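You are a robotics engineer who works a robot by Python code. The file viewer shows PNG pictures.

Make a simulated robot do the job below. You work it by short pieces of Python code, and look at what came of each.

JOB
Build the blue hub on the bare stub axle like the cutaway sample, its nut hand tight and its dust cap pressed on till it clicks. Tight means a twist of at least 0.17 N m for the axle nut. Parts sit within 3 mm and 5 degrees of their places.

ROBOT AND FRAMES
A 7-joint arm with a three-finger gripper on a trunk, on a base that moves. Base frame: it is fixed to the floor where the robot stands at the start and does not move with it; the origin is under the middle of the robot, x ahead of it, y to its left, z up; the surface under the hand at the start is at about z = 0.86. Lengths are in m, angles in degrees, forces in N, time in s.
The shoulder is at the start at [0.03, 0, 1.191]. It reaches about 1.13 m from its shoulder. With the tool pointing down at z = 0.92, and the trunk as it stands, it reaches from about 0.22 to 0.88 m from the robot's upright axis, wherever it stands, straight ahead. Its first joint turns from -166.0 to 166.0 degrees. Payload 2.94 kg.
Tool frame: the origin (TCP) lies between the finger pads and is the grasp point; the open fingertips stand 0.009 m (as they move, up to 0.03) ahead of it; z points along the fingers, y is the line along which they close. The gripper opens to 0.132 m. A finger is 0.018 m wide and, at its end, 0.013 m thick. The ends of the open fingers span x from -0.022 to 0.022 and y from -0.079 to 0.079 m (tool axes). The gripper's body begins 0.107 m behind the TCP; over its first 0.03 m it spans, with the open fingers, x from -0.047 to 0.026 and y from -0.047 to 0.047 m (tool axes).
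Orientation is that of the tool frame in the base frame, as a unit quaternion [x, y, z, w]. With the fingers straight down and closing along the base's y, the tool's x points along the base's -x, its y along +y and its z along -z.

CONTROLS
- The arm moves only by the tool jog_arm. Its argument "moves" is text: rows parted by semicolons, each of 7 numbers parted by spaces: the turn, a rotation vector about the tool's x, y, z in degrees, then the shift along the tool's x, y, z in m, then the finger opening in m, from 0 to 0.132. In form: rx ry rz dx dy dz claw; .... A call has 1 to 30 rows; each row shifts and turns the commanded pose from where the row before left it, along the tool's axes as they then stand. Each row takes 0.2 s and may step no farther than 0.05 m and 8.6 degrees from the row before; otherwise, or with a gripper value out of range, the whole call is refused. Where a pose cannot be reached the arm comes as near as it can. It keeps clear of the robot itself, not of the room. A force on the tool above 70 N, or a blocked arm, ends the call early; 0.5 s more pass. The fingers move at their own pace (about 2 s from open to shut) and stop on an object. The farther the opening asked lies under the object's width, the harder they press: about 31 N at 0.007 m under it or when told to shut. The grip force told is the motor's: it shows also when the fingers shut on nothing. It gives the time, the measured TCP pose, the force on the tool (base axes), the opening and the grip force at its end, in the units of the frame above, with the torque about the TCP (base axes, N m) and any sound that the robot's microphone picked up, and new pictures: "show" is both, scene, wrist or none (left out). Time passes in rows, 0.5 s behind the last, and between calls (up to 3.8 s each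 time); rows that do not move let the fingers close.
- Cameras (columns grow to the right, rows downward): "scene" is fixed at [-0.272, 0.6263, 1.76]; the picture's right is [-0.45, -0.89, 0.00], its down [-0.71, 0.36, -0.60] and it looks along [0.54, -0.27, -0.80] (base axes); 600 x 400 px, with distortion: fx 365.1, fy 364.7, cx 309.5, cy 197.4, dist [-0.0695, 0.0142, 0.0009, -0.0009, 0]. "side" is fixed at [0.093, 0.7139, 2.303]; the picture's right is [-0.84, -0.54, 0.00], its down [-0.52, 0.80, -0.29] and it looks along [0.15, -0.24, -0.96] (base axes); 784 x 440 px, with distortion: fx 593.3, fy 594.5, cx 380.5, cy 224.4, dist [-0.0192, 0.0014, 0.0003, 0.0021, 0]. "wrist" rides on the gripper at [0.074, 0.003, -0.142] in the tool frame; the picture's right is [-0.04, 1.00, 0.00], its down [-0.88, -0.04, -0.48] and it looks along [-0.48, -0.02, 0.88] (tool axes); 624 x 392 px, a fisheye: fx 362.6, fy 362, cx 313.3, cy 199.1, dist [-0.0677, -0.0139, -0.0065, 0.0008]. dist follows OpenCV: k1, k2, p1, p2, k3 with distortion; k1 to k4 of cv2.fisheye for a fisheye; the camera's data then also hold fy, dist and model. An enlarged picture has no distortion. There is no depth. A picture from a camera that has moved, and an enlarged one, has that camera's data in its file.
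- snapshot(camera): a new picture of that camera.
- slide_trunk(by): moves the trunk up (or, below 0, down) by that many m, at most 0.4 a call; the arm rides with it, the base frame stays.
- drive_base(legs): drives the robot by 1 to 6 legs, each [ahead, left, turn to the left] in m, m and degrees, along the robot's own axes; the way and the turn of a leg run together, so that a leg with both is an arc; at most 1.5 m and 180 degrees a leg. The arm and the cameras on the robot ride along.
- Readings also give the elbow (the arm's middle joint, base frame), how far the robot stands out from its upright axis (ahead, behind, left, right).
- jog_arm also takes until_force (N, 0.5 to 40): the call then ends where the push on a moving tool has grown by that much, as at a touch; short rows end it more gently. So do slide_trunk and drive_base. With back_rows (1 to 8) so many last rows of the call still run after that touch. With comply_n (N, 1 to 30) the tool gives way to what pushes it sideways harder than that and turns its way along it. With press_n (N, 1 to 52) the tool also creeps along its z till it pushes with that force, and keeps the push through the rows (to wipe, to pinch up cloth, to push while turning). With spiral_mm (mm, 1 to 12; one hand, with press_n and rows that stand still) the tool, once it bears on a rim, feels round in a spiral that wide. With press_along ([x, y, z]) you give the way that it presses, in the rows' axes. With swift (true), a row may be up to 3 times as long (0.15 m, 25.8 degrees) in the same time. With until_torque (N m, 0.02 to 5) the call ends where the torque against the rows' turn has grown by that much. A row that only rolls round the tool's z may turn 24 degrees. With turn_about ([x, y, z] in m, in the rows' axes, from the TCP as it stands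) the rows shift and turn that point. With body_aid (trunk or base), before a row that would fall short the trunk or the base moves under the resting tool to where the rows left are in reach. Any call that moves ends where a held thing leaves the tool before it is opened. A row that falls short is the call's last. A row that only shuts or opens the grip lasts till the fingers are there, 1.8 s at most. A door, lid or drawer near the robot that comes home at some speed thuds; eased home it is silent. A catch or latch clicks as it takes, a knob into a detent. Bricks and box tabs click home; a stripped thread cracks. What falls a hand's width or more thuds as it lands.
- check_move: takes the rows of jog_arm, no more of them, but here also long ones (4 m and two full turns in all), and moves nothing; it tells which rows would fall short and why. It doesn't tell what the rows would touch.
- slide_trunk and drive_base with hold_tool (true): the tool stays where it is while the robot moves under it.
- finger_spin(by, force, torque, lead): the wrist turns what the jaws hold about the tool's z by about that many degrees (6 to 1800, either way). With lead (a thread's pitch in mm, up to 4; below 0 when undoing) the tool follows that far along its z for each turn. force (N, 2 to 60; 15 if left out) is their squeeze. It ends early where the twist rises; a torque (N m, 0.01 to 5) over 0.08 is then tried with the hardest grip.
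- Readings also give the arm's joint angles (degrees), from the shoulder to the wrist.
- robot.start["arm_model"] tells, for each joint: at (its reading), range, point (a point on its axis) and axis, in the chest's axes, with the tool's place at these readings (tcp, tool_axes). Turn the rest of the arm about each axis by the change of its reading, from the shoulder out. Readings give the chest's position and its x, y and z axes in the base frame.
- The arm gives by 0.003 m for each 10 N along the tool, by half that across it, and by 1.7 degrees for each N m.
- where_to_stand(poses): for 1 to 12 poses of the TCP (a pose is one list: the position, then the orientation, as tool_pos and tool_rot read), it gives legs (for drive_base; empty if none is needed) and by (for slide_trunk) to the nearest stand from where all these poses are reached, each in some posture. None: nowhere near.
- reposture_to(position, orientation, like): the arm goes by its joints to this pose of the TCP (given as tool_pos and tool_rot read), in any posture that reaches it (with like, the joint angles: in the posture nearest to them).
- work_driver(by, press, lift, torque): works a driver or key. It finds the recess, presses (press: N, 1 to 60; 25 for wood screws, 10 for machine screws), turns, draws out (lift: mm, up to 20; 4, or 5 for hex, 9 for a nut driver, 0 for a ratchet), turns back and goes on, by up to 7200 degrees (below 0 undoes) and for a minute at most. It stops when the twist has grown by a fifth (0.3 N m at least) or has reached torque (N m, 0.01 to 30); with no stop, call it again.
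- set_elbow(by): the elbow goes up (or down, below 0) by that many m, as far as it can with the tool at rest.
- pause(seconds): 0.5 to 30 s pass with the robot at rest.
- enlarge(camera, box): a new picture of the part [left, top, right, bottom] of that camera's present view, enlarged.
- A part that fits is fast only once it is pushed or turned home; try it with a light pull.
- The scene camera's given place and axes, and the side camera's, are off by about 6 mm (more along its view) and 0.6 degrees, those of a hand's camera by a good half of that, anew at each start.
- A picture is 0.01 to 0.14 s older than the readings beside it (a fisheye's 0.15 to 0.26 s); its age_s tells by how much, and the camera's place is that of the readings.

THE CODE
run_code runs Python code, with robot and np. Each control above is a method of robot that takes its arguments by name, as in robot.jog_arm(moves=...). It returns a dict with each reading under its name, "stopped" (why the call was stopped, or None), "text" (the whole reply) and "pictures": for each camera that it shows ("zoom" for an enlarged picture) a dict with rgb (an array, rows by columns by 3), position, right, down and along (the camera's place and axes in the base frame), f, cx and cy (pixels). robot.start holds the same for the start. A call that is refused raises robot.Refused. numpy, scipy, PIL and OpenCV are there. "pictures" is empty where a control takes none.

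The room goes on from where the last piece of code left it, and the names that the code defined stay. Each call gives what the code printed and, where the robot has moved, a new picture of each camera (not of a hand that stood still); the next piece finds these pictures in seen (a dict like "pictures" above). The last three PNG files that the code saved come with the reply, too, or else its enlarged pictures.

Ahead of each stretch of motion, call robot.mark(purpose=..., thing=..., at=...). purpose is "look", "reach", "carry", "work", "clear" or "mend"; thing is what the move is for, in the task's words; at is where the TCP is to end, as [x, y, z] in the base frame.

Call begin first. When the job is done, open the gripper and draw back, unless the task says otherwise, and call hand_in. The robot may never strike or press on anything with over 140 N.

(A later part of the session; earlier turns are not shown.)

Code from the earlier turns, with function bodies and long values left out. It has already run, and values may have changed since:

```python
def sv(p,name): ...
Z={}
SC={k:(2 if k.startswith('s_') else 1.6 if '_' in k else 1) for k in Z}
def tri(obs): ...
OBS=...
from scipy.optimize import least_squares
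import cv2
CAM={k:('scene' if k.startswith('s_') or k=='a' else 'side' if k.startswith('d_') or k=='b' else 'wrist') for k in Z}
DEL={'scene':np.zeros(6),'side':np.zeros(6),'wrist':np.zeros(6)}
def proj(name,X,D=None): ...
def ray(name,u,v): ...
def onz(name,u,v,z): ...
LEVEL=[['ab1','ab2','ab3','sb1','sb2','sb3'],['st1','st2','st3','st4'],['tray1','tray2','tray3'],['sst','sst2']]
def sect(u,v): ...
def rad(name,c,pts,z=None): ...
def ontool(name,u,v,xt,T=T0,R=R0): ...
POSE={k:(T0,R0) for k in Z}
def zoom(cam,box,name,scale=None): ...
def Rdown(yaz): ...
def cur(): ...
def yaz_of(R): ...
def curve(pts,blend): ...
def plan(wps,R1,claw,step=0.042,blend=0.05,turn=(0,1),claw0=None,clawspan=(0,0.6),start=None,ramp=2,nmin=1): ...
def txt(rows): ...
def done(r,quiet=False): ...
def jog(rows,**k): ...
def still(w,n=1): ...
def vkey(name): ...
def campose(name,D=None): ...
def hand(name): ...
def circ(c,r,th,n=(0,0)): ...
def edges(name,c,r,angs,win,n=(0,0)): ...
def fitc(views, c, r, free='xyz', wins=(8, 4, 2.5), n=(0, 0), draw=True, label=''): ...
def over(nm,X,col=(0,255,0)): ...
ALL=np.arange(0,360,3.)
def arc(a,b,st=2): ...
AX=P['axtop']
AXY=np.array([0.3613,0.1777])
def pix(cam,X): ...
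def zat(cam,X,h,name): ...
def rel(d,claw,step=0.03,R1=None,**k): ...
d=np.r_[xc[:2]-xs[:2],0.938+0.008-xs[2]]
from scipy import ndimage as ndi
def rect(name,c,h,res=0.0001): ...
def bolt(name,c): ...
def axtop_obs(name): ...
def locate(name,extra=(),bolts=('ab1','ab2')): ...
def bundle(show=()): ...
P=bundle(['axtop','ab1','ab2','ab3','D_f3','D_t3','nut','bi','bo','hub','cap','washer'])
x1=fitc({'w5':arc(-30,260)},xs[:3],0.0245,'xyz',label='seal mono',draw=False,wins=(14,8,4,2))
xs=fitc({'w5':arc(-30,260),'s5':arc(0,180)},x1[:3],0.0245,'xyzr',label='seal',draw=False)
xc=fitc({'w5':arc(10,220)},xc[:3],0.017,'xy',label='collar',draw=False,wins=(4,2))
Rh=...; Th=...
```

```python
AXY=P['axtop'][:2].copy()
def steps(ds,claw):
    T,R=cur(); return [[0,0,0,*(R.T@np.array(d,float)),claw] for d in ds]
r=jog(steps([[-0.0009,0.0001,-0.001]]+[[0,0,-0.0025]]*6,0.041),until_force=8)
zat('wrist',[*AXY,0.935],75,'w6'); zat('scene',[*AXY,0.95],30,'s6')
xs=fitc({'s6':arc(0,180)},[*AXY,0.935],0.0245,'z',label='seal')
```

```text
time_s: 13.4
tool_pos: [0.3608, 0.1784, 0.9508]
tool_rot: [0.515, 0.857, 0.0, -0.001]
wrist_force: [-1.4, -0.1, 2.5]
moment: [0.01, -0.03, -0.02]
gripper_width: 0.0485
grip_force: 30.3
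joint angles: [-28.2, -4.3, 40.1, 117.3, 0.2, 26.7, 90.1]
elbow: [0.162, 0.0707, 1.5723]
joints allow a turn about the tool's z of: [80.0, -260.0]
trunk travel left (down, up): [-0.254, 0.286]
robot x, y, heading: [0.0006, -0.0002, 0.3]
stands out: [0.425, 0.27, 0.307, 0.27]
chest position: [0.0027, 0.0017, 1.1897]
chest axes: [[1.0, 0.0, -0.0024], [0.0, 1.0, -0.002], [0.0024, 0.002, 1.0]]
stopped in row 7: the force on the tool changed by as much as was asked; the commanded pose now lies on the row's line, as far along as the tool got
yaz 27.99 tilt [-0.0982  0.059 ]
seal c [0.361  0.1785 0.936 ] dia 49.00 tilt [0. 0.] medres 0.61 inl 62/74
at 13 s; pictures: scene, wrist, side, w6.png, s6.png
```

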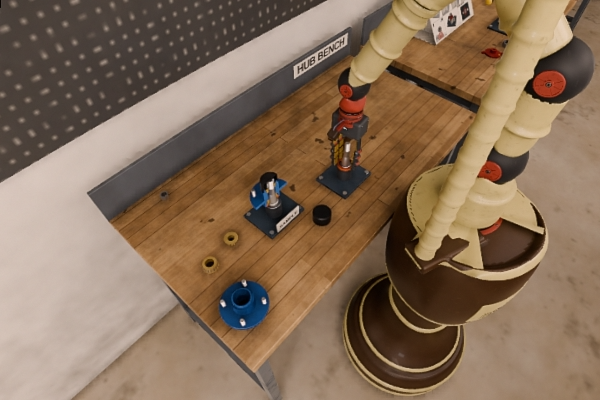

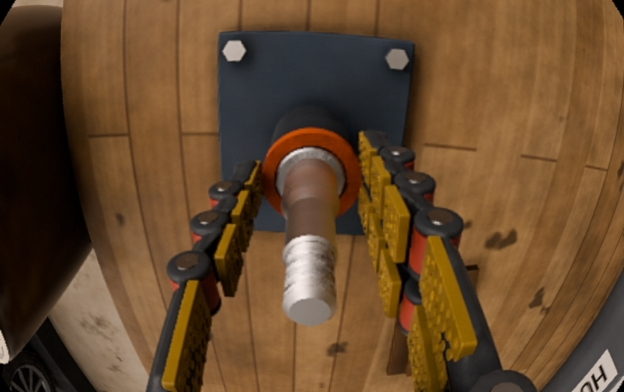

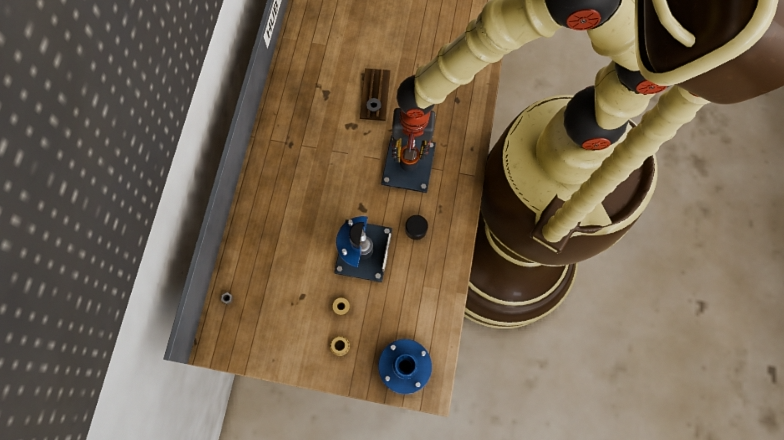

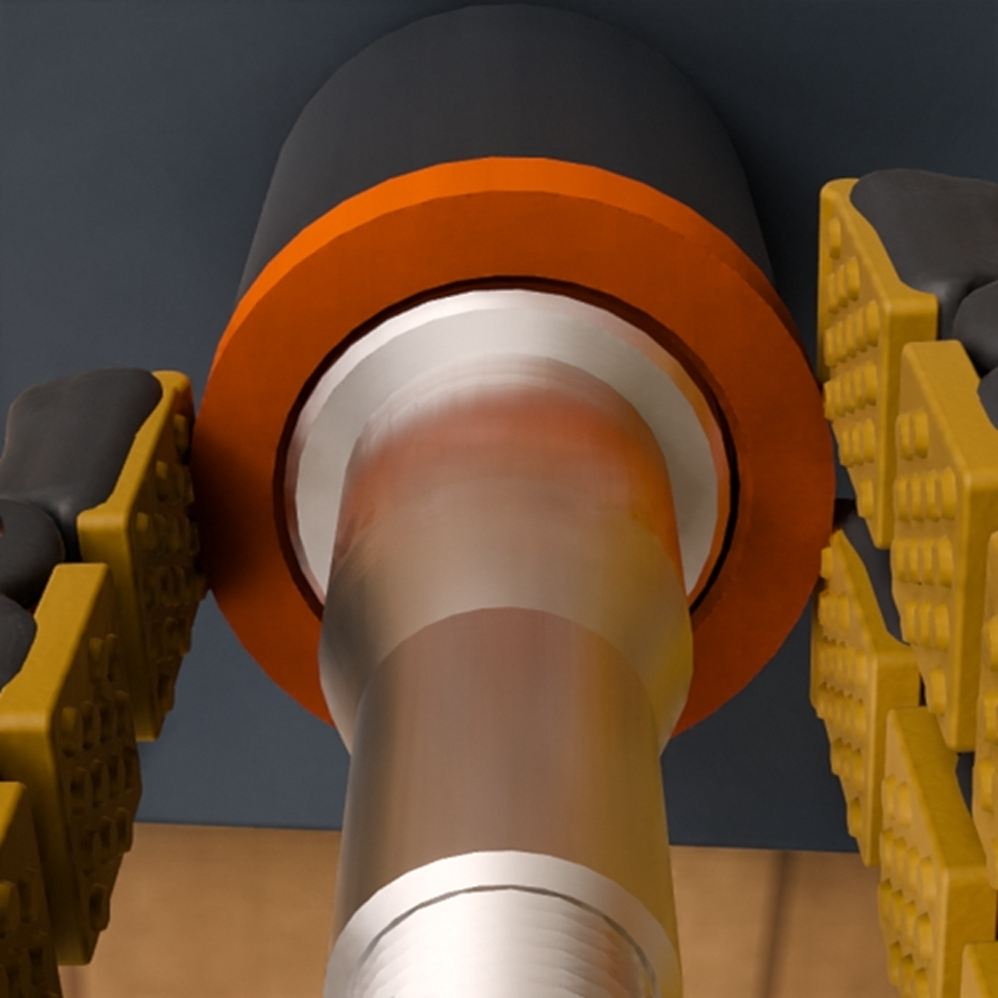

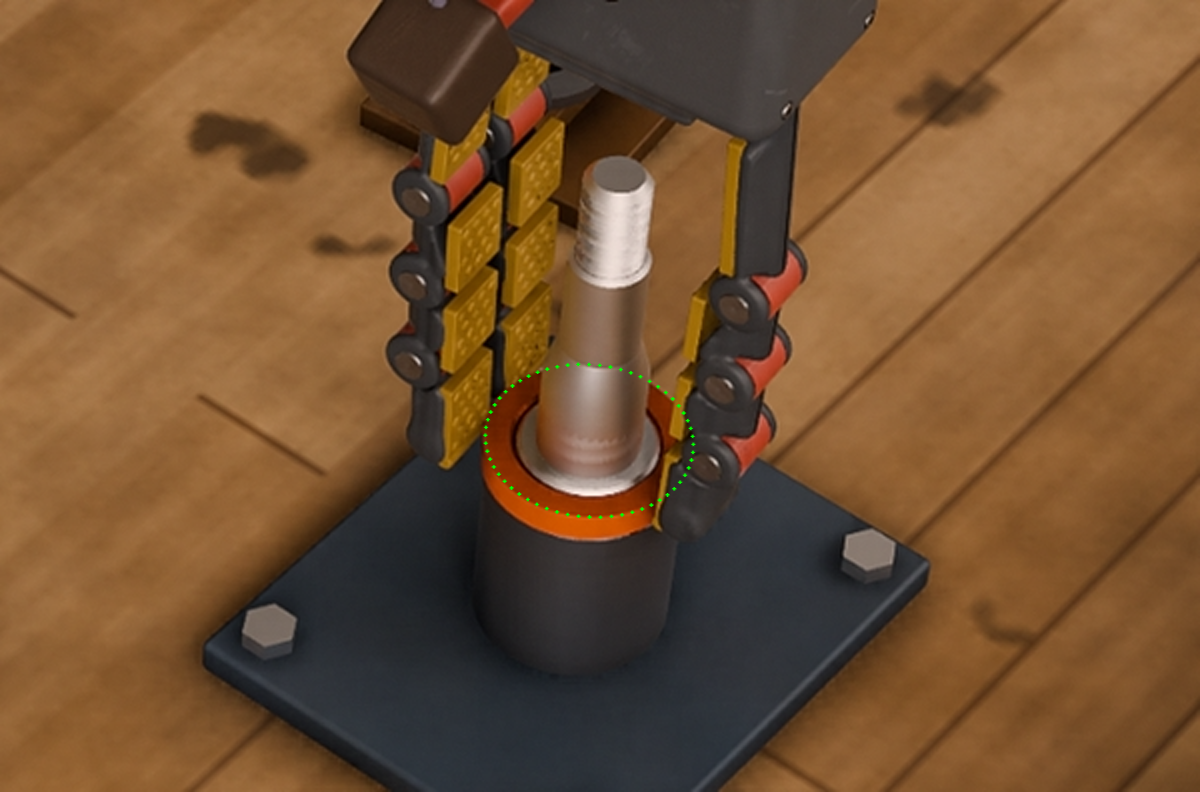

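```python
T,R=cur(); BI=P['bi']
robot.mark(purpose='clear',thing='orange seal',at=T.tolist())
r=done(robot.jog_arm(moves=txt(still(0.068))),quiet=True); print(r['gripper_width'])
T,R=cur()
rows=plan([[T[0],T[1],1.09],[BI[0],BI[1],1.09],[BI[0],BI[1],0.935]],Rdown(28),0.068,blend=[0.045,0.11],step=0.046)
print(len(rows),robot.check_move(moves=txt(rows))['text'])
robot.mark(purpose='reach',thing='big inner bearing',at=[BI[0],BI[1],0.891])
r=jog(rows)
zat('wrist',BI,110,'w7'); zat('scene',BI+[0,0,.02],34,'s7'); zat('side',BI,40,'d7')
```

```text
0.0678
18 every row is in reach
time_s: 18.5
tool_pos: [0.2489, 0.6565, 0.9387]
tool_rot: [0.516, 0.857, 0.002, -0.002]
wrist_force: [-0.6, 0.5, 0.8]
moment: [0.0, 0.01, -0.01]
gripper_width: 0.0678
grip_force: 0.1
joint angles: [-71.6, 35.1, 24.5, 71.2, 0.1, 48.5, 133.6]
elbow: [0.1397, 0.3251, 1.4525]
joints allow a turn about the tool's z of: [30.0, -300.0]
trunk travel left (down, up): [-0.254, 0.286]
robot x, y, heading: [0.0006, -0.0002, 0.3]
stands out: [0.306, 0.27, 0.746, 0.27]
chest position: [0.0023, 0.0076, 1.1888]
chest axes: [[1.0, 0.0, -0.0023], [0.0, 1.0, -0.0062], [0.0023, 0.0062, 1.0]]
yaz 27.90 tilt [-0.0781  0.3144]
at 19 s; pictures: scene, wrist, side, w7.png, s7.png, d7.png
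```

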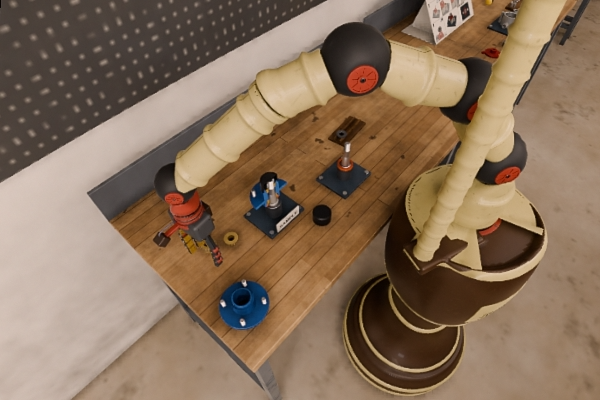

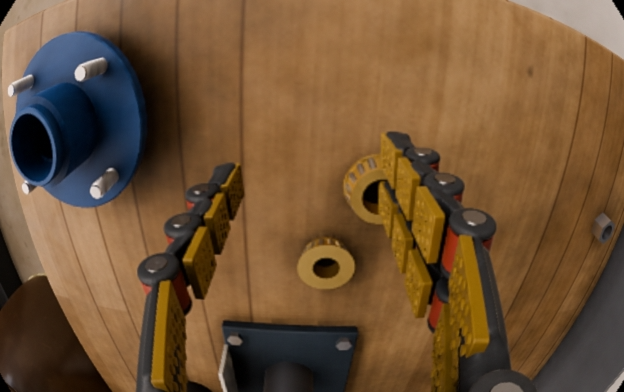

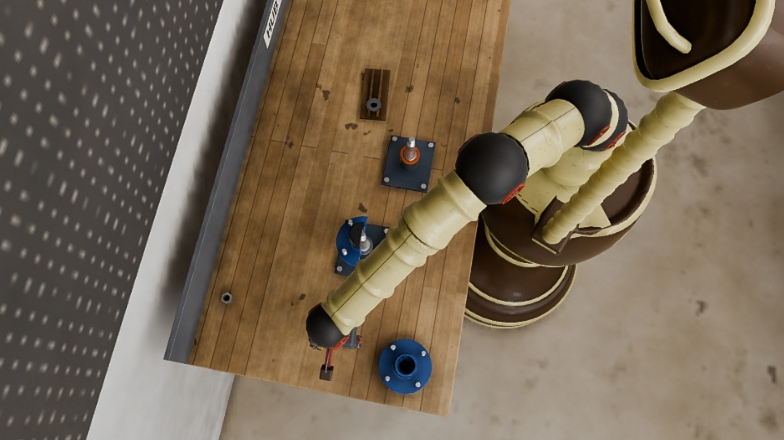

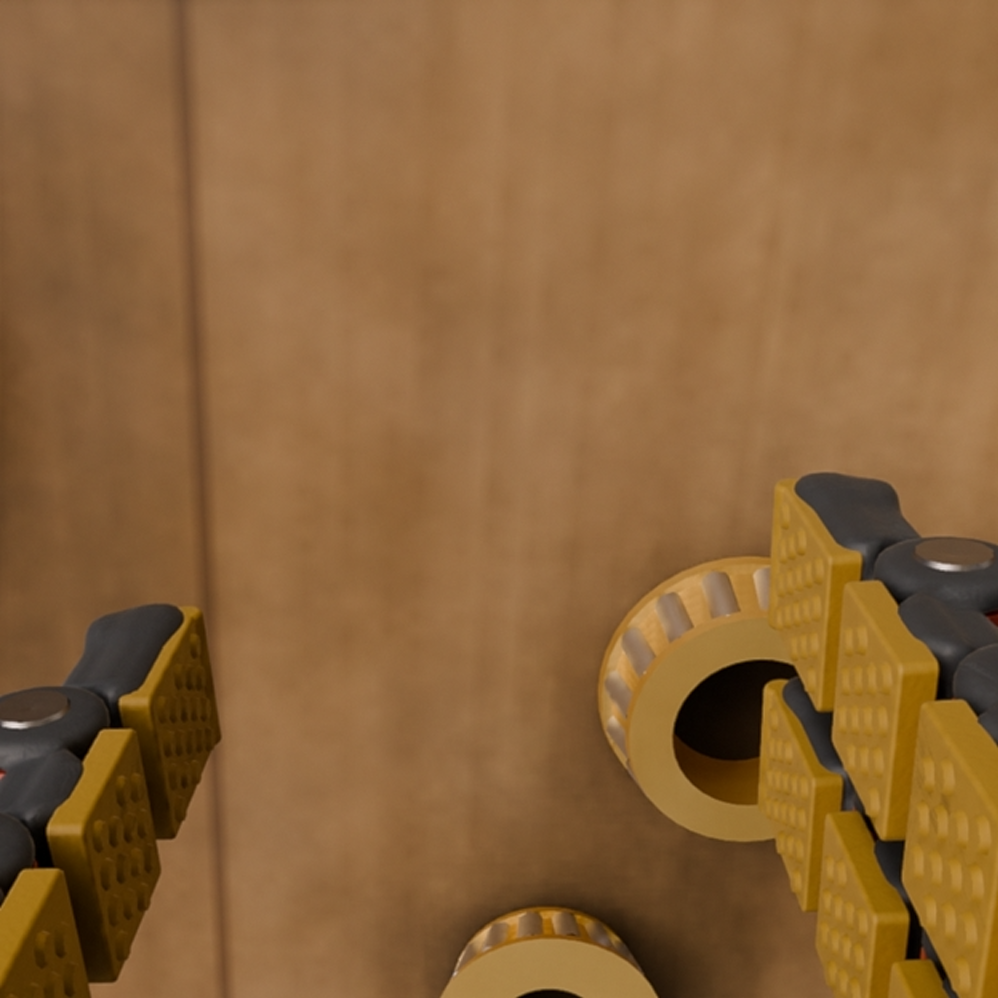

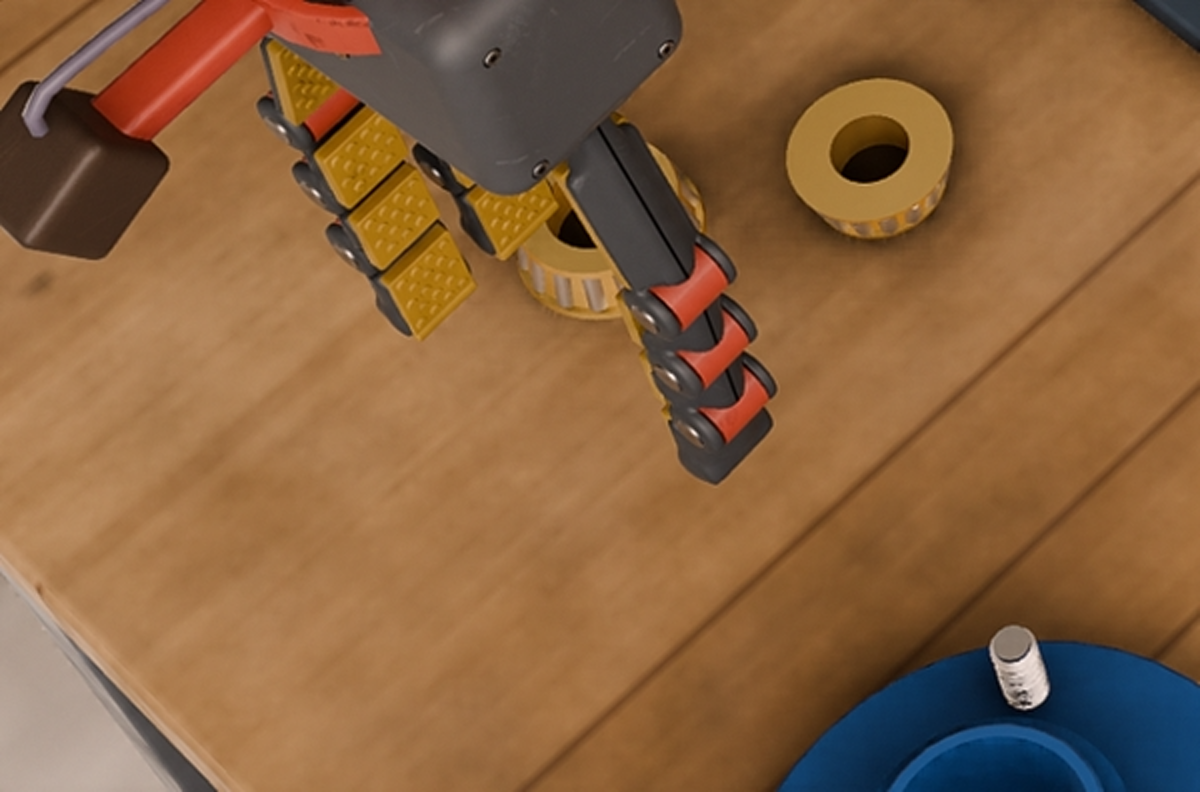

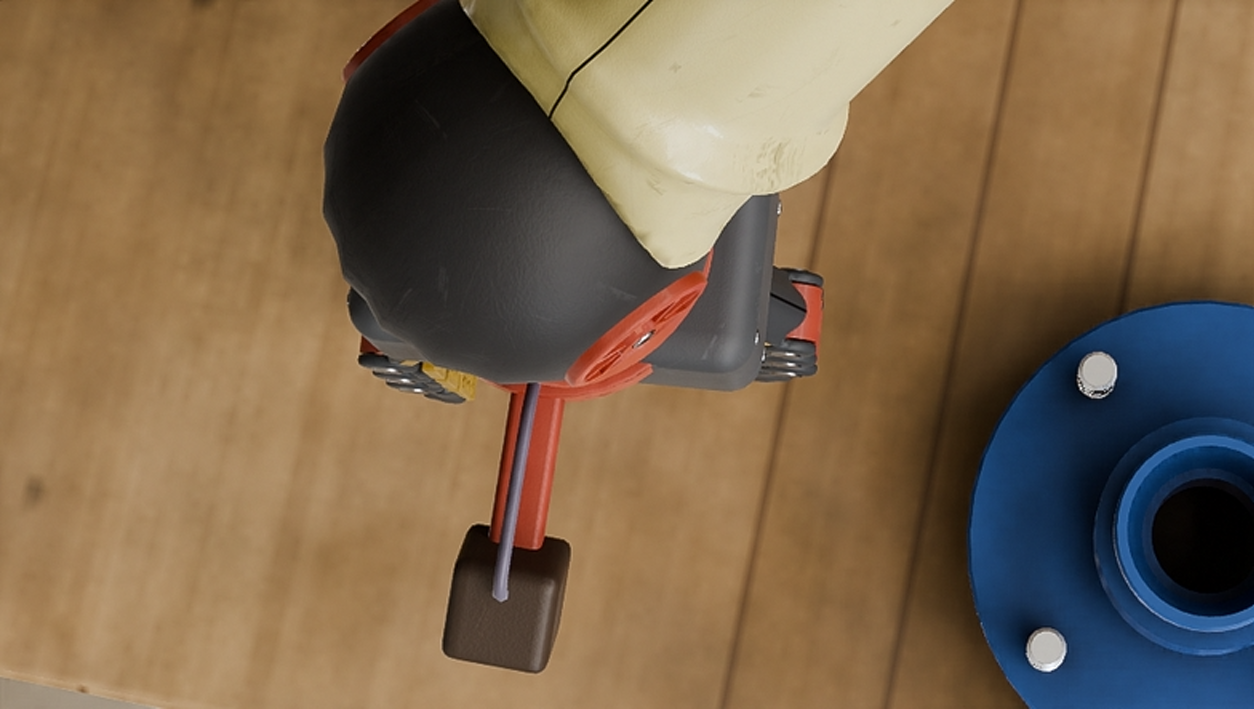

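```python
zoom('wrist',[280,130,440,300],'w7b'); zoom('wrist',[5,30,155,210],'w7c'); zoom('wrist',[210,235,370,392],'w7d')
print(hand('w7')[0])
g=onz('w7',760,732,0.8837); print(g)
for k in ('sb1','sb2'): print(k,proj('w7d',P[k]))
for k in ('st1','st4','st3','hub'): print(k,proj('w7c',P[k]))
print(proj('w7b',P['bo']))
```

```text
[0.2491 0.6554 0.9397]
[0.2989 0.6487 0.8837]
sb1 [832.6888 639.8207]
sb2 [219.0277 622.5468]
st1 [807.1688 847.0802]
st4 [695.4568 483.5511]
st3 [272.6022 458.8342]
hub [482.9055 700.2078]
[304.9661 793.6782]
at 19 s; pictures: w7b.png, w7c.png, w7d.png
```

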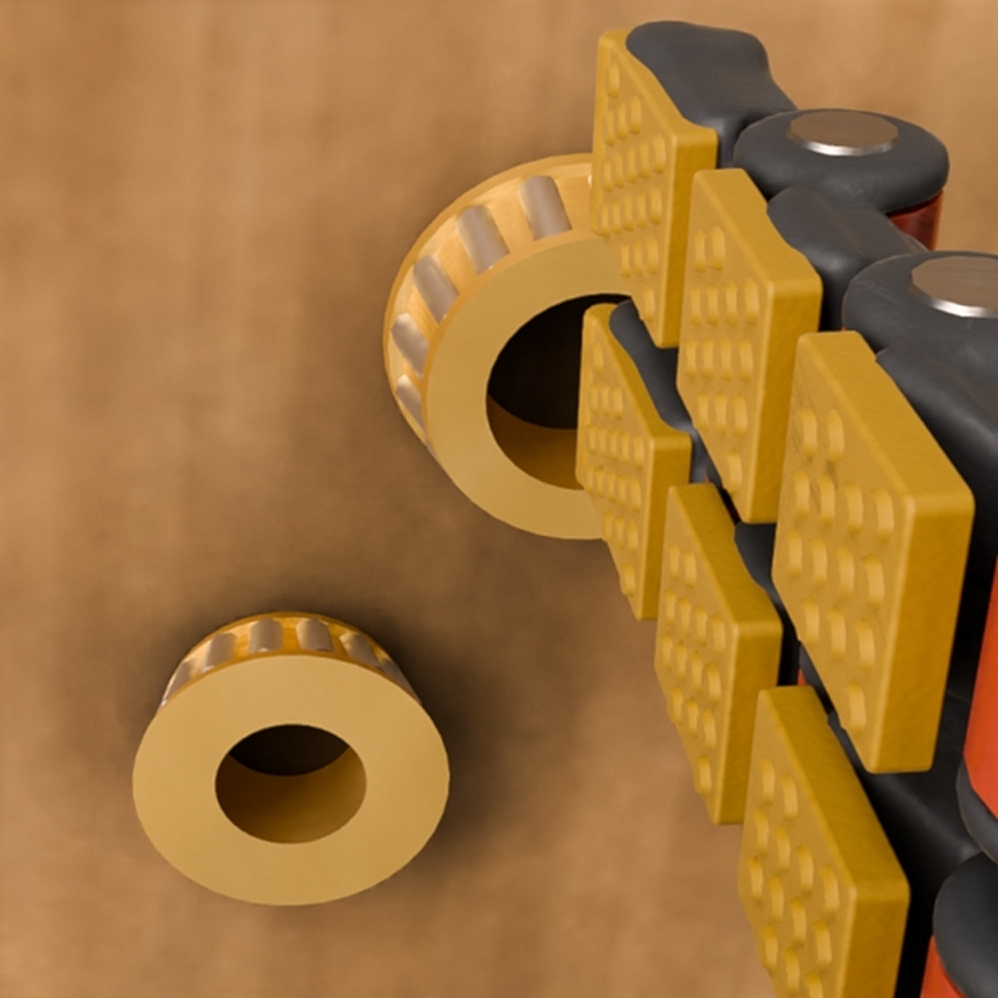

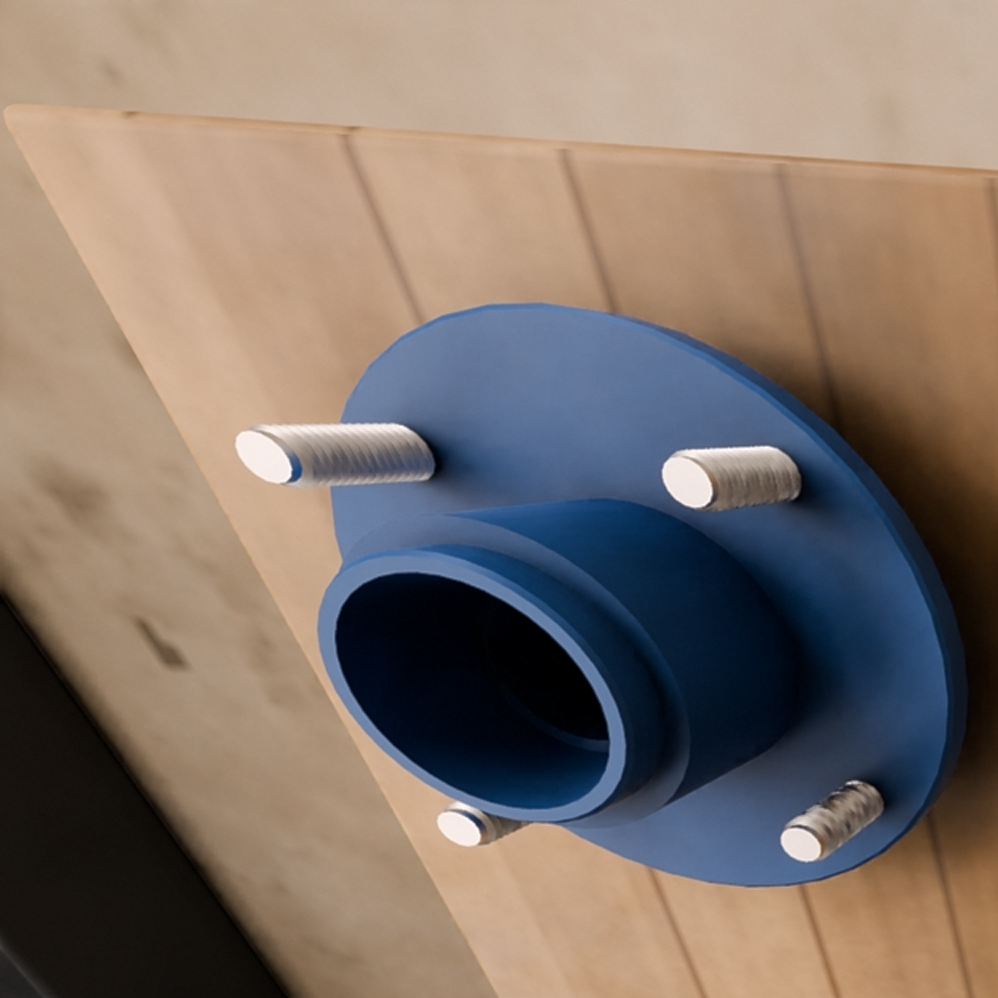

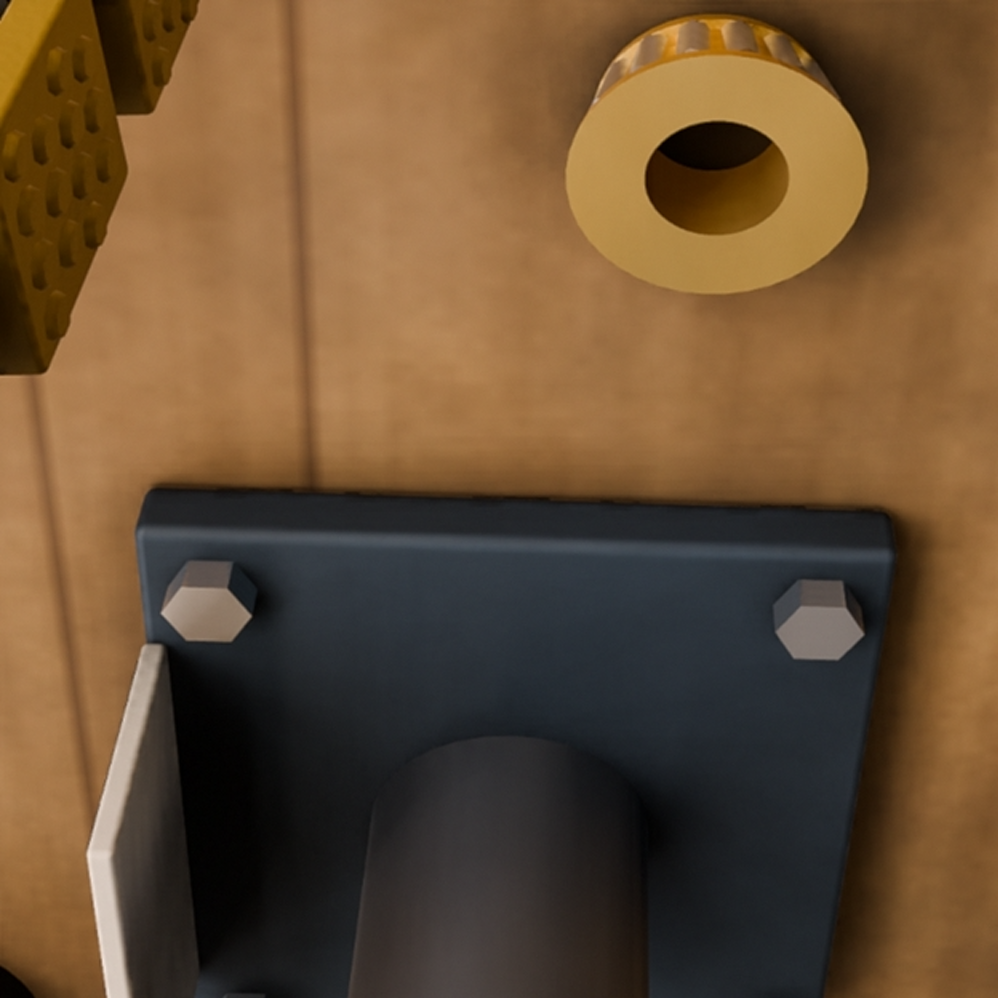

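```python
OBS['bo']+=[('w7b',291.3,783.5),('w7d',717,178)]
OBS['sb1']+=[('w7d',819,632.5)]; OBS['sb2']+=[('w7d',207,613.5)]
OBS['st1']+=[('w7c',801,844)]; OBS['st4']+=[('w7c',688,482.5)]; OBS['st3']+=[('w7c',264,457)]; OBS['st2']+=[('w7c',460,828)]
OBS.update({'E_f3':[('s7',342,243),('w7b',843,130)],'E_t3':[('s7',690,430),('w7',26,707)]})
P=bundle(['axtop','ab1','ab2','bo','sb1','sb2','st1','st2','st3','st4','E_f3','E_t3','hub','nut','cap','washer'])
g=onz('w7',760,732,P['bo'][2])
xb=fitc({'w7b':arc(125,300)},g,0.0128,'xyr',label='bi hole',wins=(14,8,4,2))
xb2=fitc({'w7b':arc(125,290)},xb[:3],0.0195,'xyr',label='bi top',wins=(4,2))
xb3=fitc({'w7b':arc(130,220)},xb[:3]-[0,0,.016],0.023,'zr',label='bi bottom',wins=(6,3,2))
Th,Rh=hand('w7'); print(Th,yaz_of(Rh),np.degrees(Rh[:2,2]),[Rh.T@(P['E_'+k]-Th) for k in ('f3','t3')]); print('bearing in hand',Rh.T@(xb[:3]-Th))
```

```text
scene [ 4.2096  0.3891 -9.1506] [ 0.3011  0.092  -0.1344]
side [-3.101   2.4443 -0.4282] [ 0.2286 -0.127  -0.411 ]
wrist [ 1.6106 -0.9552 -0.2646] [0.0719 0.1448 0.029 ]
[0.2169 0.7217 1.0818] [0.0774 0.2872 0.0341] [-0.0096  0.003  -0.003 ]
[0.2169 0.7219 1.0816] [ 0.5583  0.1786 -0.6687] [0.0151 0.0098 0.0996]
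[0.3279 0.2447 1.1049] [ 1.0507 -0.2553  0.7074] [ 0.0603 -0.0148  0.0355]
[0.3292 0.2449 1.2077] [-1.106  -0.111   0.3828] [-0.1066 -0.0406 -0.0074]
[0.3553 0.3396 1.4083] [-0.1305 -0.3993  0.0434] [-0.1425  0.0092 -0.0184]
[0.5193 0.1123 1.0995] [-0.1349  0.1008 -0.5208] [ 0.2642  0.0735 -0.0977]
axtop [0.3612 0.1786 1.0218] [('s_axle', [0.7, -0.8]), ('d_axle', [1.5, -1.7]), ('w_axle', [0.7, -0.0]), ('s_tray', [1.7, -0.1]), ('w4', [-0.7, -0.5]), ('w5c', [0.2, -0.1])]
ab1 [0.3833 0.2505 0.8827] [('s_axle', [0.1, 1.0]), ('d_axle', [-0.2, -0.1]), ('w4b', [0.3, -0.0]), ('w5b', [0.2, 0.1])]
ab2 [0.2947 0.2138 0.8826] [('s_axle', [-0.6, -0.2]), ('d_axle', [-0.1, 0.1]), ('s_cap', [0.3, 0.0]), ('w4b', [-0.1, 0.6]), ('w5b', [-0.0, -0.4])]
bo [0.297  0.5825 0.8829] [('s_bear', [-0.5, -1.0]), ('d_bear', [-0.7, -0.3]), ('w7b', [-0.5, -0.0]), ('w7d', [-0.3, -0.3])]
sb1 [0.3518 0.5085 0.8827] [('a', [0.1, -0.4]), ('b', [0.7, -0.0]), ('w7d', [0.4, -0.4])]
sb2 [0.2635 0.4717 0.8826] [('a', [-0.3, 0.5]), ('b', [0.3, 0.2]), ('w7d', [0.3, 0.7])]
st1 [0.139  0.5975 0.9222] [('s_hub', [0.6, -0.5]), ('d_hub', [-0.5, -0.1]), ('w7c', [-0.3, -0.5])]
st2 [0.0735 0.5707 0.9221] [('s_hub', [-0.0, -0.2]), ('d_hub', [-0.0, 0.1]), ('w7c', [-0.1, 0.1])]
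st3 [0.0466 0.6361 0.9223] [('s_hub', [0.3, -0.5]), ('d_hub', [0.6, 1.1]), ('w7c', [0.5, 0.1])]
st4 [0.1121 0.6629 0.9221] [('s_hub', [0.8, -1.0]), ('d_hub', [-0.4, -0.2]), ('w7c', [-0.3, -0.7])]
E_f3 [0.2793 0.6996 0.9515] [('s7', [-0.4, 8.2]), ('w7b', [0.2, 0.5])]
E_t3 [0.2034 0.6438 0.9495] [('s7', [-0.0, 0.1]), ('w7', [0.0, 0.0])]
hub [0.0928 0.617  0.9392] [('s_hub', [-0.3, 0.2]), ('d_hub', [0.1, -0.3])]
nut [0.5396 0.7183 0.8829] [('s_nut', [-1.1, -0.2]), ('d_nut', [0.6, -0.2]), ('w_nut', [-0.5, -0.2])]
cap [0.2514 0.3165 0.9022] [('s_cap', [0.4, -0.2]), ('d_cap', [-0.2, 0.2])]
washer [0.5266 0.0929 0.8879] [('s_tray', [1.2, 1.2]), ('w_tray', [0.1, 0.3]), ('w2', [0.8, -0.6]), ('s2', [0.6, -1.2]), ('d2', [0.6, -0.3])]
bi hole c [0.3056 0.6524 0.8829] dia 34.72 tilt [0. 0.] medres 0.93 inl 38/64
bi top c [0.3047 0.6518 0.8829] dia 37.70 tilt [0. 0.] medres 0.92 inl 32/57
bi bottom c [0.3056 0.6524 0.8668] dia 46.59 tilt [0. 0.] medres 0.81 inl 17/28
[0.2499 0.6556 0.9401] 28.06118050672475 [0.0658 0.0972] [array([ 0.025 ,  0.0467, -0.0113]), array([ 0.0115, -0.0465, -0.0095])]
bearing in hand [-0.029   0.0476  0.0572]
at 19 s; pictures: w7b.png
```

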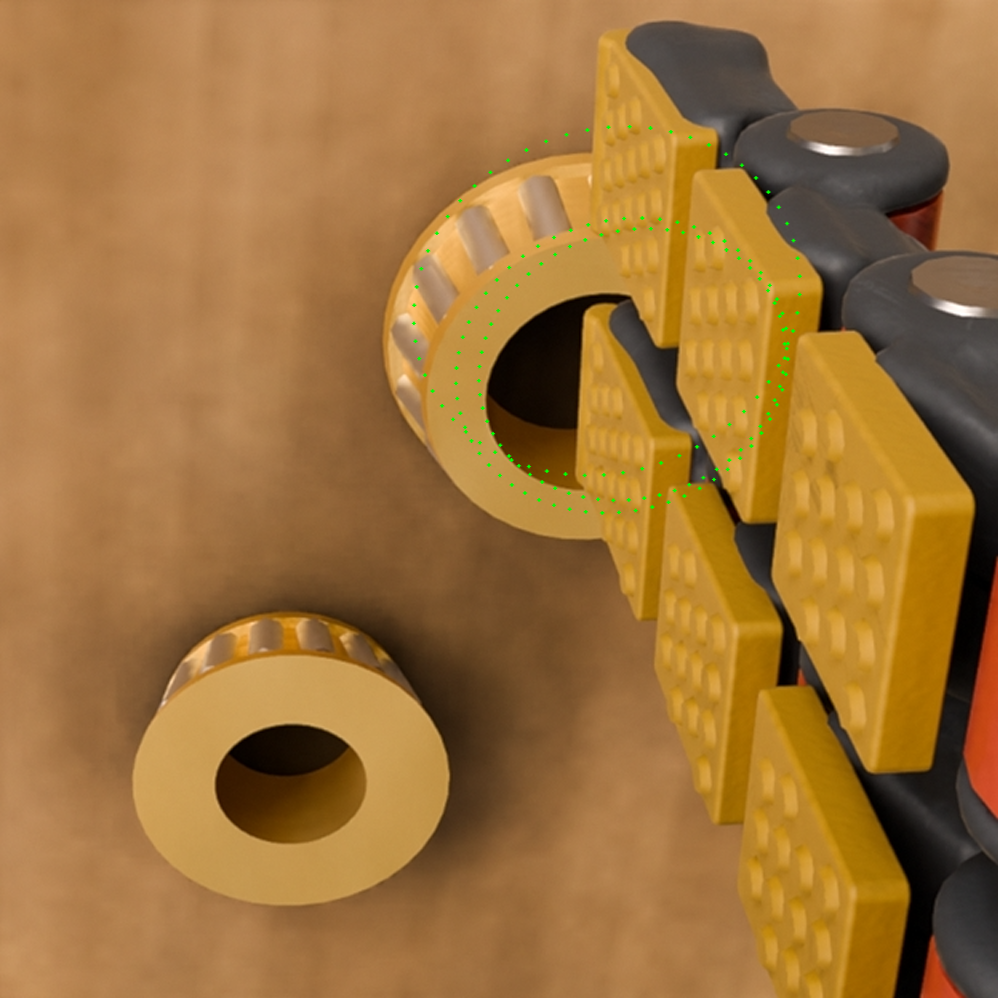

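```python
del OBS['E_f3'],OBS['E_t3']
P=bundle(['axtop','bo','hub','nut','cap','washer']); AXY=P['axtop'][:2].copy()
def circpts(name,pts,z):
    X=np.array([onz(name,u,v,z) for u,v in pts]); A=np.c_[2*X[:,:2],np.ones(len(X))]; s=np.linalg.lstsq(A,(X[:,:2]**2).sum(1),rcond=None)[0]
    return np.array([s[0],s[1],z]),np.sqrt(s[2]+s[0]**2+s[1]**2)
zoom('wrist',[280,130,440,300],'w7b')
g,rr=circpts('w7b',[(600,295),(535,318),(486,400),(520,465),(575,489)],P['bo'][2]); print(g,rr)
xb=fitc({'w7b':arc(125,290)},g,rr,'xyr',label='bi hole',wins=(4,2))
xb2=fitc({'w7b':arc(125,290)},xb[:3],0.0195,'xyr',label='bi top',wins=(4,2))
xb3=fitc({'w7b':arc(130,220)},xb[:3]-[0,0,.016],0.023,'zr',label='bi bottom',wins=(6,3,2))
Th,Rh=hand('w7b'); print(Th,yaz_of(Rh),np.degrees(Rh[:2,2])); print('bearing in hand',Rh.T@(xb[:3]-Th), 'to small', xb[:3]-P['bo'])
```

```text
scene [ 3.7784 -0.3088 -8.0824] [ 0.2879  0.1291 -0.1012]
side [-3.284   2.1342  0.934 ] [ 0.2341 -0.1126 -0.3714]
wrist [ 1.2916 -0.9482 -0.3394] [0.0212 0.1403 0.0286]
[0.2169 0.7219 1.0816] [ 0.4993  0.1598 -0.4927] [-0.0879  0.042   0.0054]
[0.3279 0.2447 1.1049] [ 1.1622 -0.1004  0.5241] [ 0.0702 -0.0114  0.0494]
[0.3292 0.2449 1.2077] [-0.9975  0.0125  0.2958] [-0.0809 -0.038   0.0066]
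[0.3553 0.3396 1.4083] [-0.0946 -0.4616  0.2019] [-0.0905 -0.0136  0.0165]
[0.5193 0.1123 1.0995] [-0.248   0.1876 -0.5663] [ 0.2953  0.0591 -0.0724]
axtop [0.3611 0.1784 1.0221] [('s_axle', [0.7, -0.8]), ('d_axle', [1.5, -1.7]), ('w_axle', [0.7, -0.1]), ('s_tray', [1.8, 0.0]), ('w4', [-0.7, -0.5]), ('w5c', [0.2, -0.0])]
bo [0.2971 0.582  0.8833] [('s_bear', [-0.5, 0.1]), ('d_bear', [-0.4, 0.1]), ('w7b', [-0.3, 0.3]), ('w7d', [-0.0, 0.0])]
hub [0.0933 0.6165 0.9399] [('s_hub', [-0.4, 0.2]), ('d_hub', [0.1, -0.3])]
nut [0.5396 0.7173 0.8834] [('s_nut', [-1.4, 0.0]), ('d_nut', [0.7, -0.4]), ('w_nut', [-0.6, -0.2])]
cap [0.2515 0.3163 0.9028] [('s_cap', [0.4, -0.2]), ('d_cap', [-0.2, 0.2])]
washer [0.5262 0.0926 0.8883] [('s_tray', [1.2, 1.2]), ('w_tray', [0.1, 0.4]), ('w2', [0.8, -0.7]), ('s2', [0.6, -1.2]), ('d2', [0.6, -0.3])]
[0.3036 0.6475 0.8833] 0.012579494535228728
bi hole c [0.3036 0.6475 0.8833] dia 25.40 tilt [0. 0.] medres 0.01 inl 83/83
bi top c [0.3035 0.6475 0.8833] dia 39.04 tilt [0. 0.] medres 0.11 inl 75/80
bi bottom c [0.3036 0.6475 0.8673] dia 46.53 tilt [0. 0.] medres 0.07 inl 45/45
[0.25   0.6559 0.9405] 28.069576111408796 [ 0.1537 -0.0105]
bearing in hand [-0.0326  0.0432  0.0573] to small [0.0065 0.0655 0.    ]
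at 19 s; pictures: w7b.png
```

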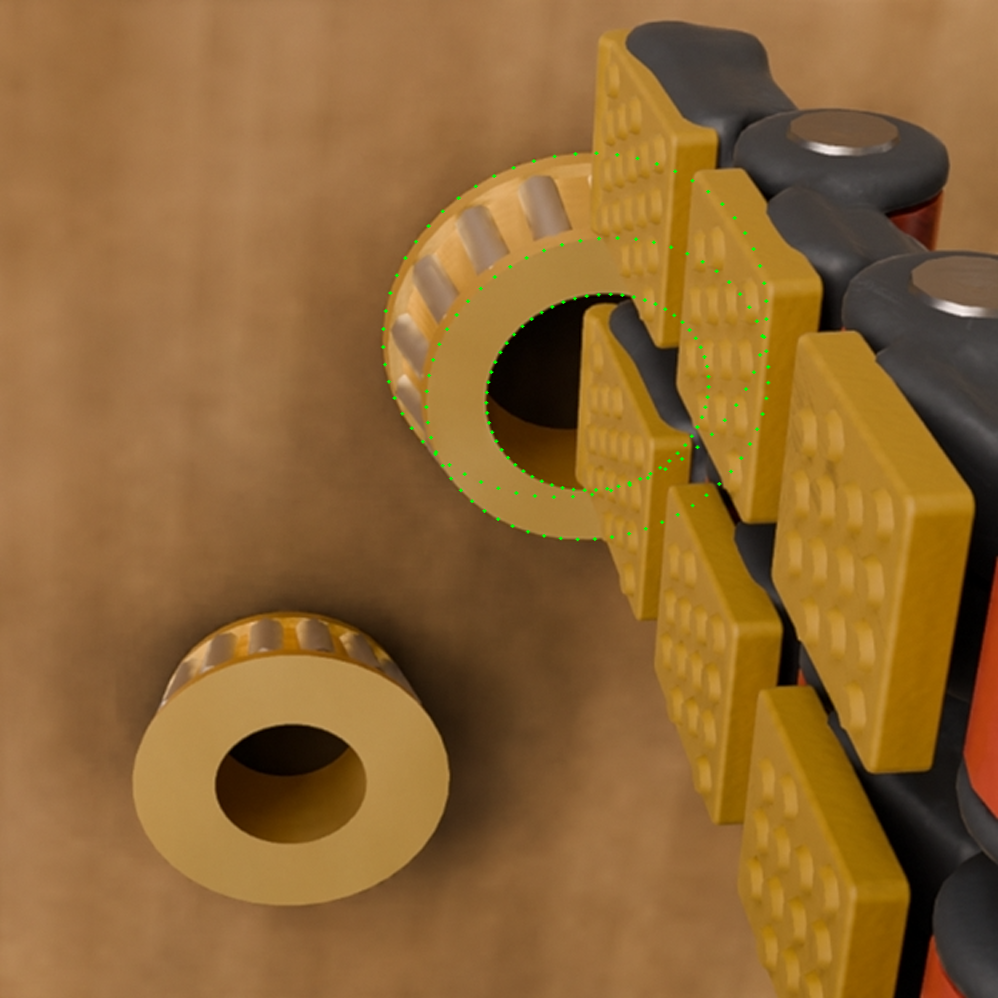

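```python
T,R=cur(); BI=xb[:3].copy(); d=np.r_[BI[:2]-Th[:2],0.8925-Th[2]]
robot.mark(purpose='reach',thing='big inner bearing',at=(T+d).tolist())
r=jog(plan([T+[d[0],d[1],-0.012],T+d],Rdown(28),0.068,blend=0.018,step=0.018))
zat('wrist',BI,120,'w8'); zat('scene',BI+[0,0,.01],30,'s8')
Th,Rh=hand('w8')
x=fitc({'w8':ALL},BI,0.0127,'xyz',label='bi hole',wins=(16,8,4,2)); print(Rh.T@(x[:3]-Th))
x=fitc({'w8':ALL},x[:3],0.0195,'xyz',label='bi top',wins=(4,2)); print(Rh.T@(x[:3]-Th),Th)
```

```text
time_s: 20.6
tool_pos: [0.3004, 0.6502, 0.8891]
tool_rot: [0.516, 0.856, 0.002, 0.002]
wrist_force: [0.7, -0.3, -0.2]
moment: [0.03, 0.03, 0.01]
gripper_width: 0.0678
grip_force: 0.0
joint angles: [-67.4, 40.7, 24.8, 67.5, -0.3, 46.4, 129.7]
elbow: [0.169, 0.3394, 1.4161]
joints allow a turn about the tool's z of: [40.0, -300.0]
trunk travel left (down, up): [-0.254, 0.286]
robot x, y, heading: [0.0006, -0.0002, 0.3]
stands out: [0.36, 0.27, 0.741, 0.27]
chest position: [0.0035, 0.0076, 1.1903]
chest axes: [[1.0, -0.0001, -0.0028], [0.0, 1.0, -0.0062], [0.0028, 0.0062, 1.0]]
yaz 27.84 tilt [0.3148 0.078 ]
bi hole c [0.3018 0.6538 0.8931] dia 25.40 tilt [0. 0.] medres 0.85 inl 48/78
[ 0.003   0.002  -0.0011]
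bi top c [0.3024 0.6527 0.8902] dia 39.00 tilt [0. 0.] medres 0.75 inl 55/78
[0.0018 0.002  0.0018] [0.3015 0.6502 0.892 ]
at 21 s; pictures: scene, wrist, side, s8.png, w8.png
```

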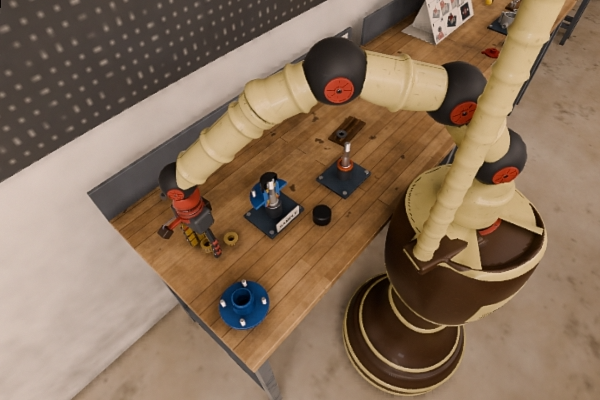

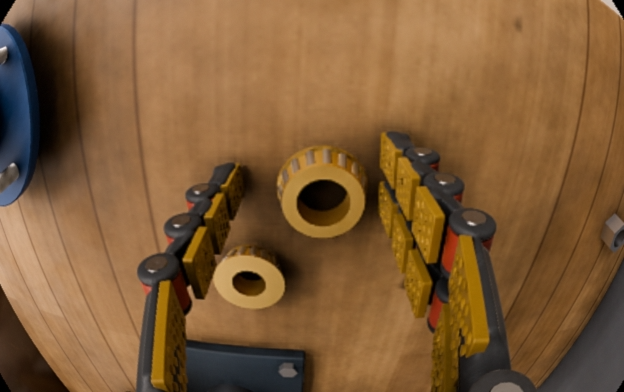

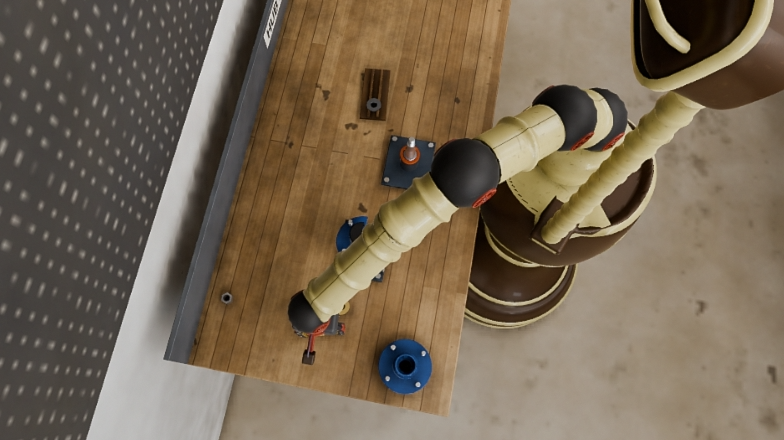

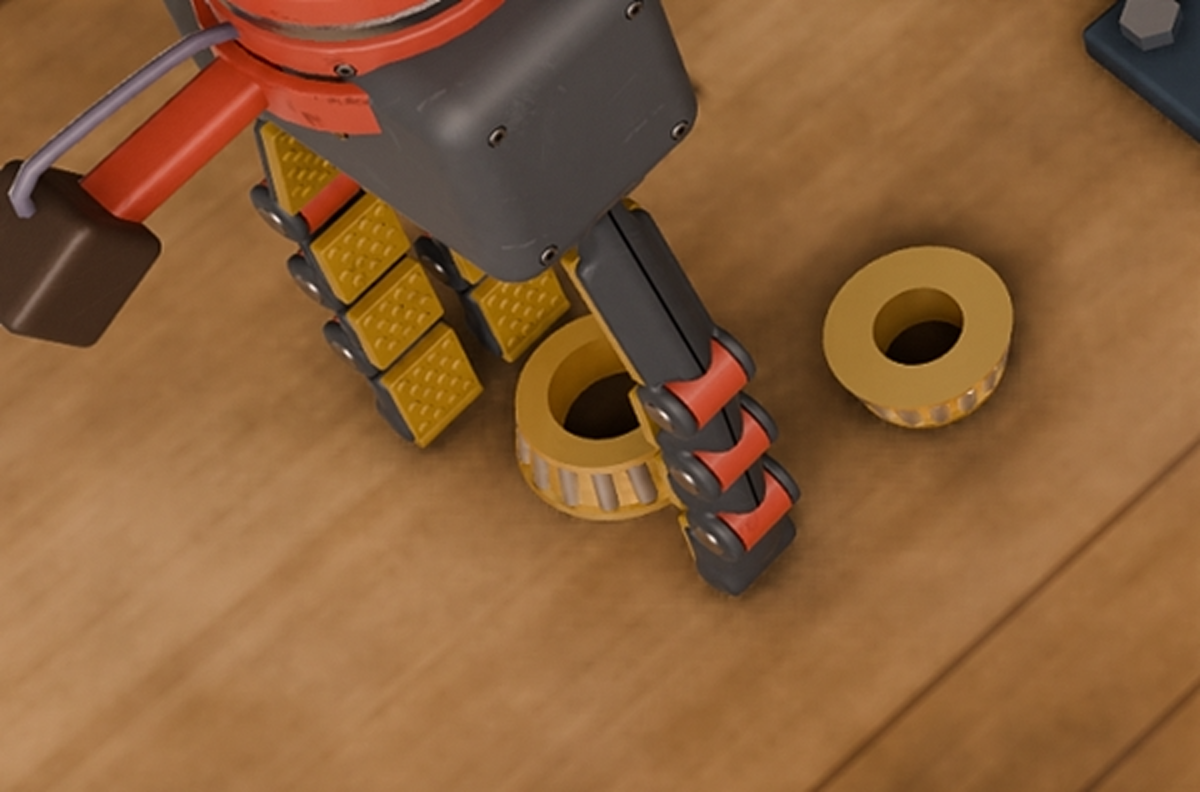

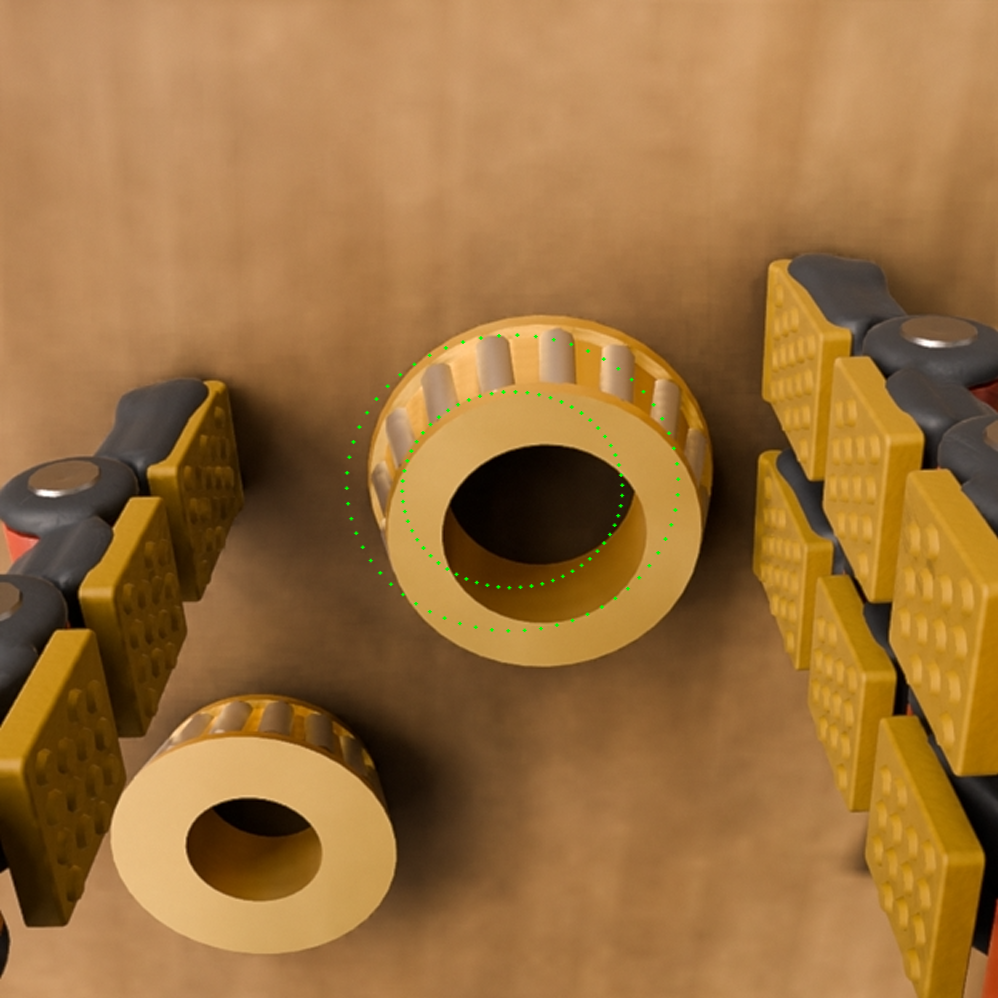

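```python
def seed(name,uL,uR,v,r):
    p,d1=ray(name,uL,v); _,d2=ray(name,uR,v); dist=2*r/np.linalg.norm(d1-d2); d=(d1+d2)/2
    return p+d*dist
print(vkey('w8')); zat('wrist',BI,120,'w8'); print(vkey('w8'))
Th,Rh=hand('w8')
x=fitc({'w8':ALL},seed('w8',443,647,534,0.0127),0.0127,'xyz',label='bi hole',wins=(10,6,4,2)); print(Rh.T@(x[:3]-Th))
x=fitc({'w8':ALL},x[:3],0.0195,'xyz',label='bi top',wins=(4,2)); print(Rh.T@(x[:3]-Th),Th)
x2=fitc({'w8':ALL},seed('w8',112,396,843,0.0204),0.02035,'xyz',label='bo top',wins=(10,6,4,2)); print(x2[:3]-P['bo'])
x3=fitc({'s8':arc(10,200)},BI,0.0195,'xy',label='bi scene',wins=(10,6,4,2))
```

```text
(np.float64(0.2686), np.float64(0.7168), np.float64(1.0334))
(np.float64(0.2686), np.float64(0.7168), np.float64(1.0334))
bi hole c [0.3102 0.6459 0.8842] dia 25.40 tilt [0. 0.] medres 0.01 inl 120/120
[-0.0079  0.0056  0.0078]
bi top c [0.31   0.6462 0.8847] dia 39.00 tilt [0. 0.] medres 0.20 inl 117/120
[-0.0076  0.0056  0.0073] [0.3015 0.6502 0.892 ]
bo top c [0.2955 0.5815 0.8832] dia 40.70 tilt [0. 0.] medres 0.19 inl 118/119
[-0.0016 -0.0004 -0.0001]
bi scene c [0.3025 0.6488 0.8833] dia 39.00 tilt [0. 0.] medres 0.37 inl 54/61
at 21 s; pictures: w8.png, s8.png
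```

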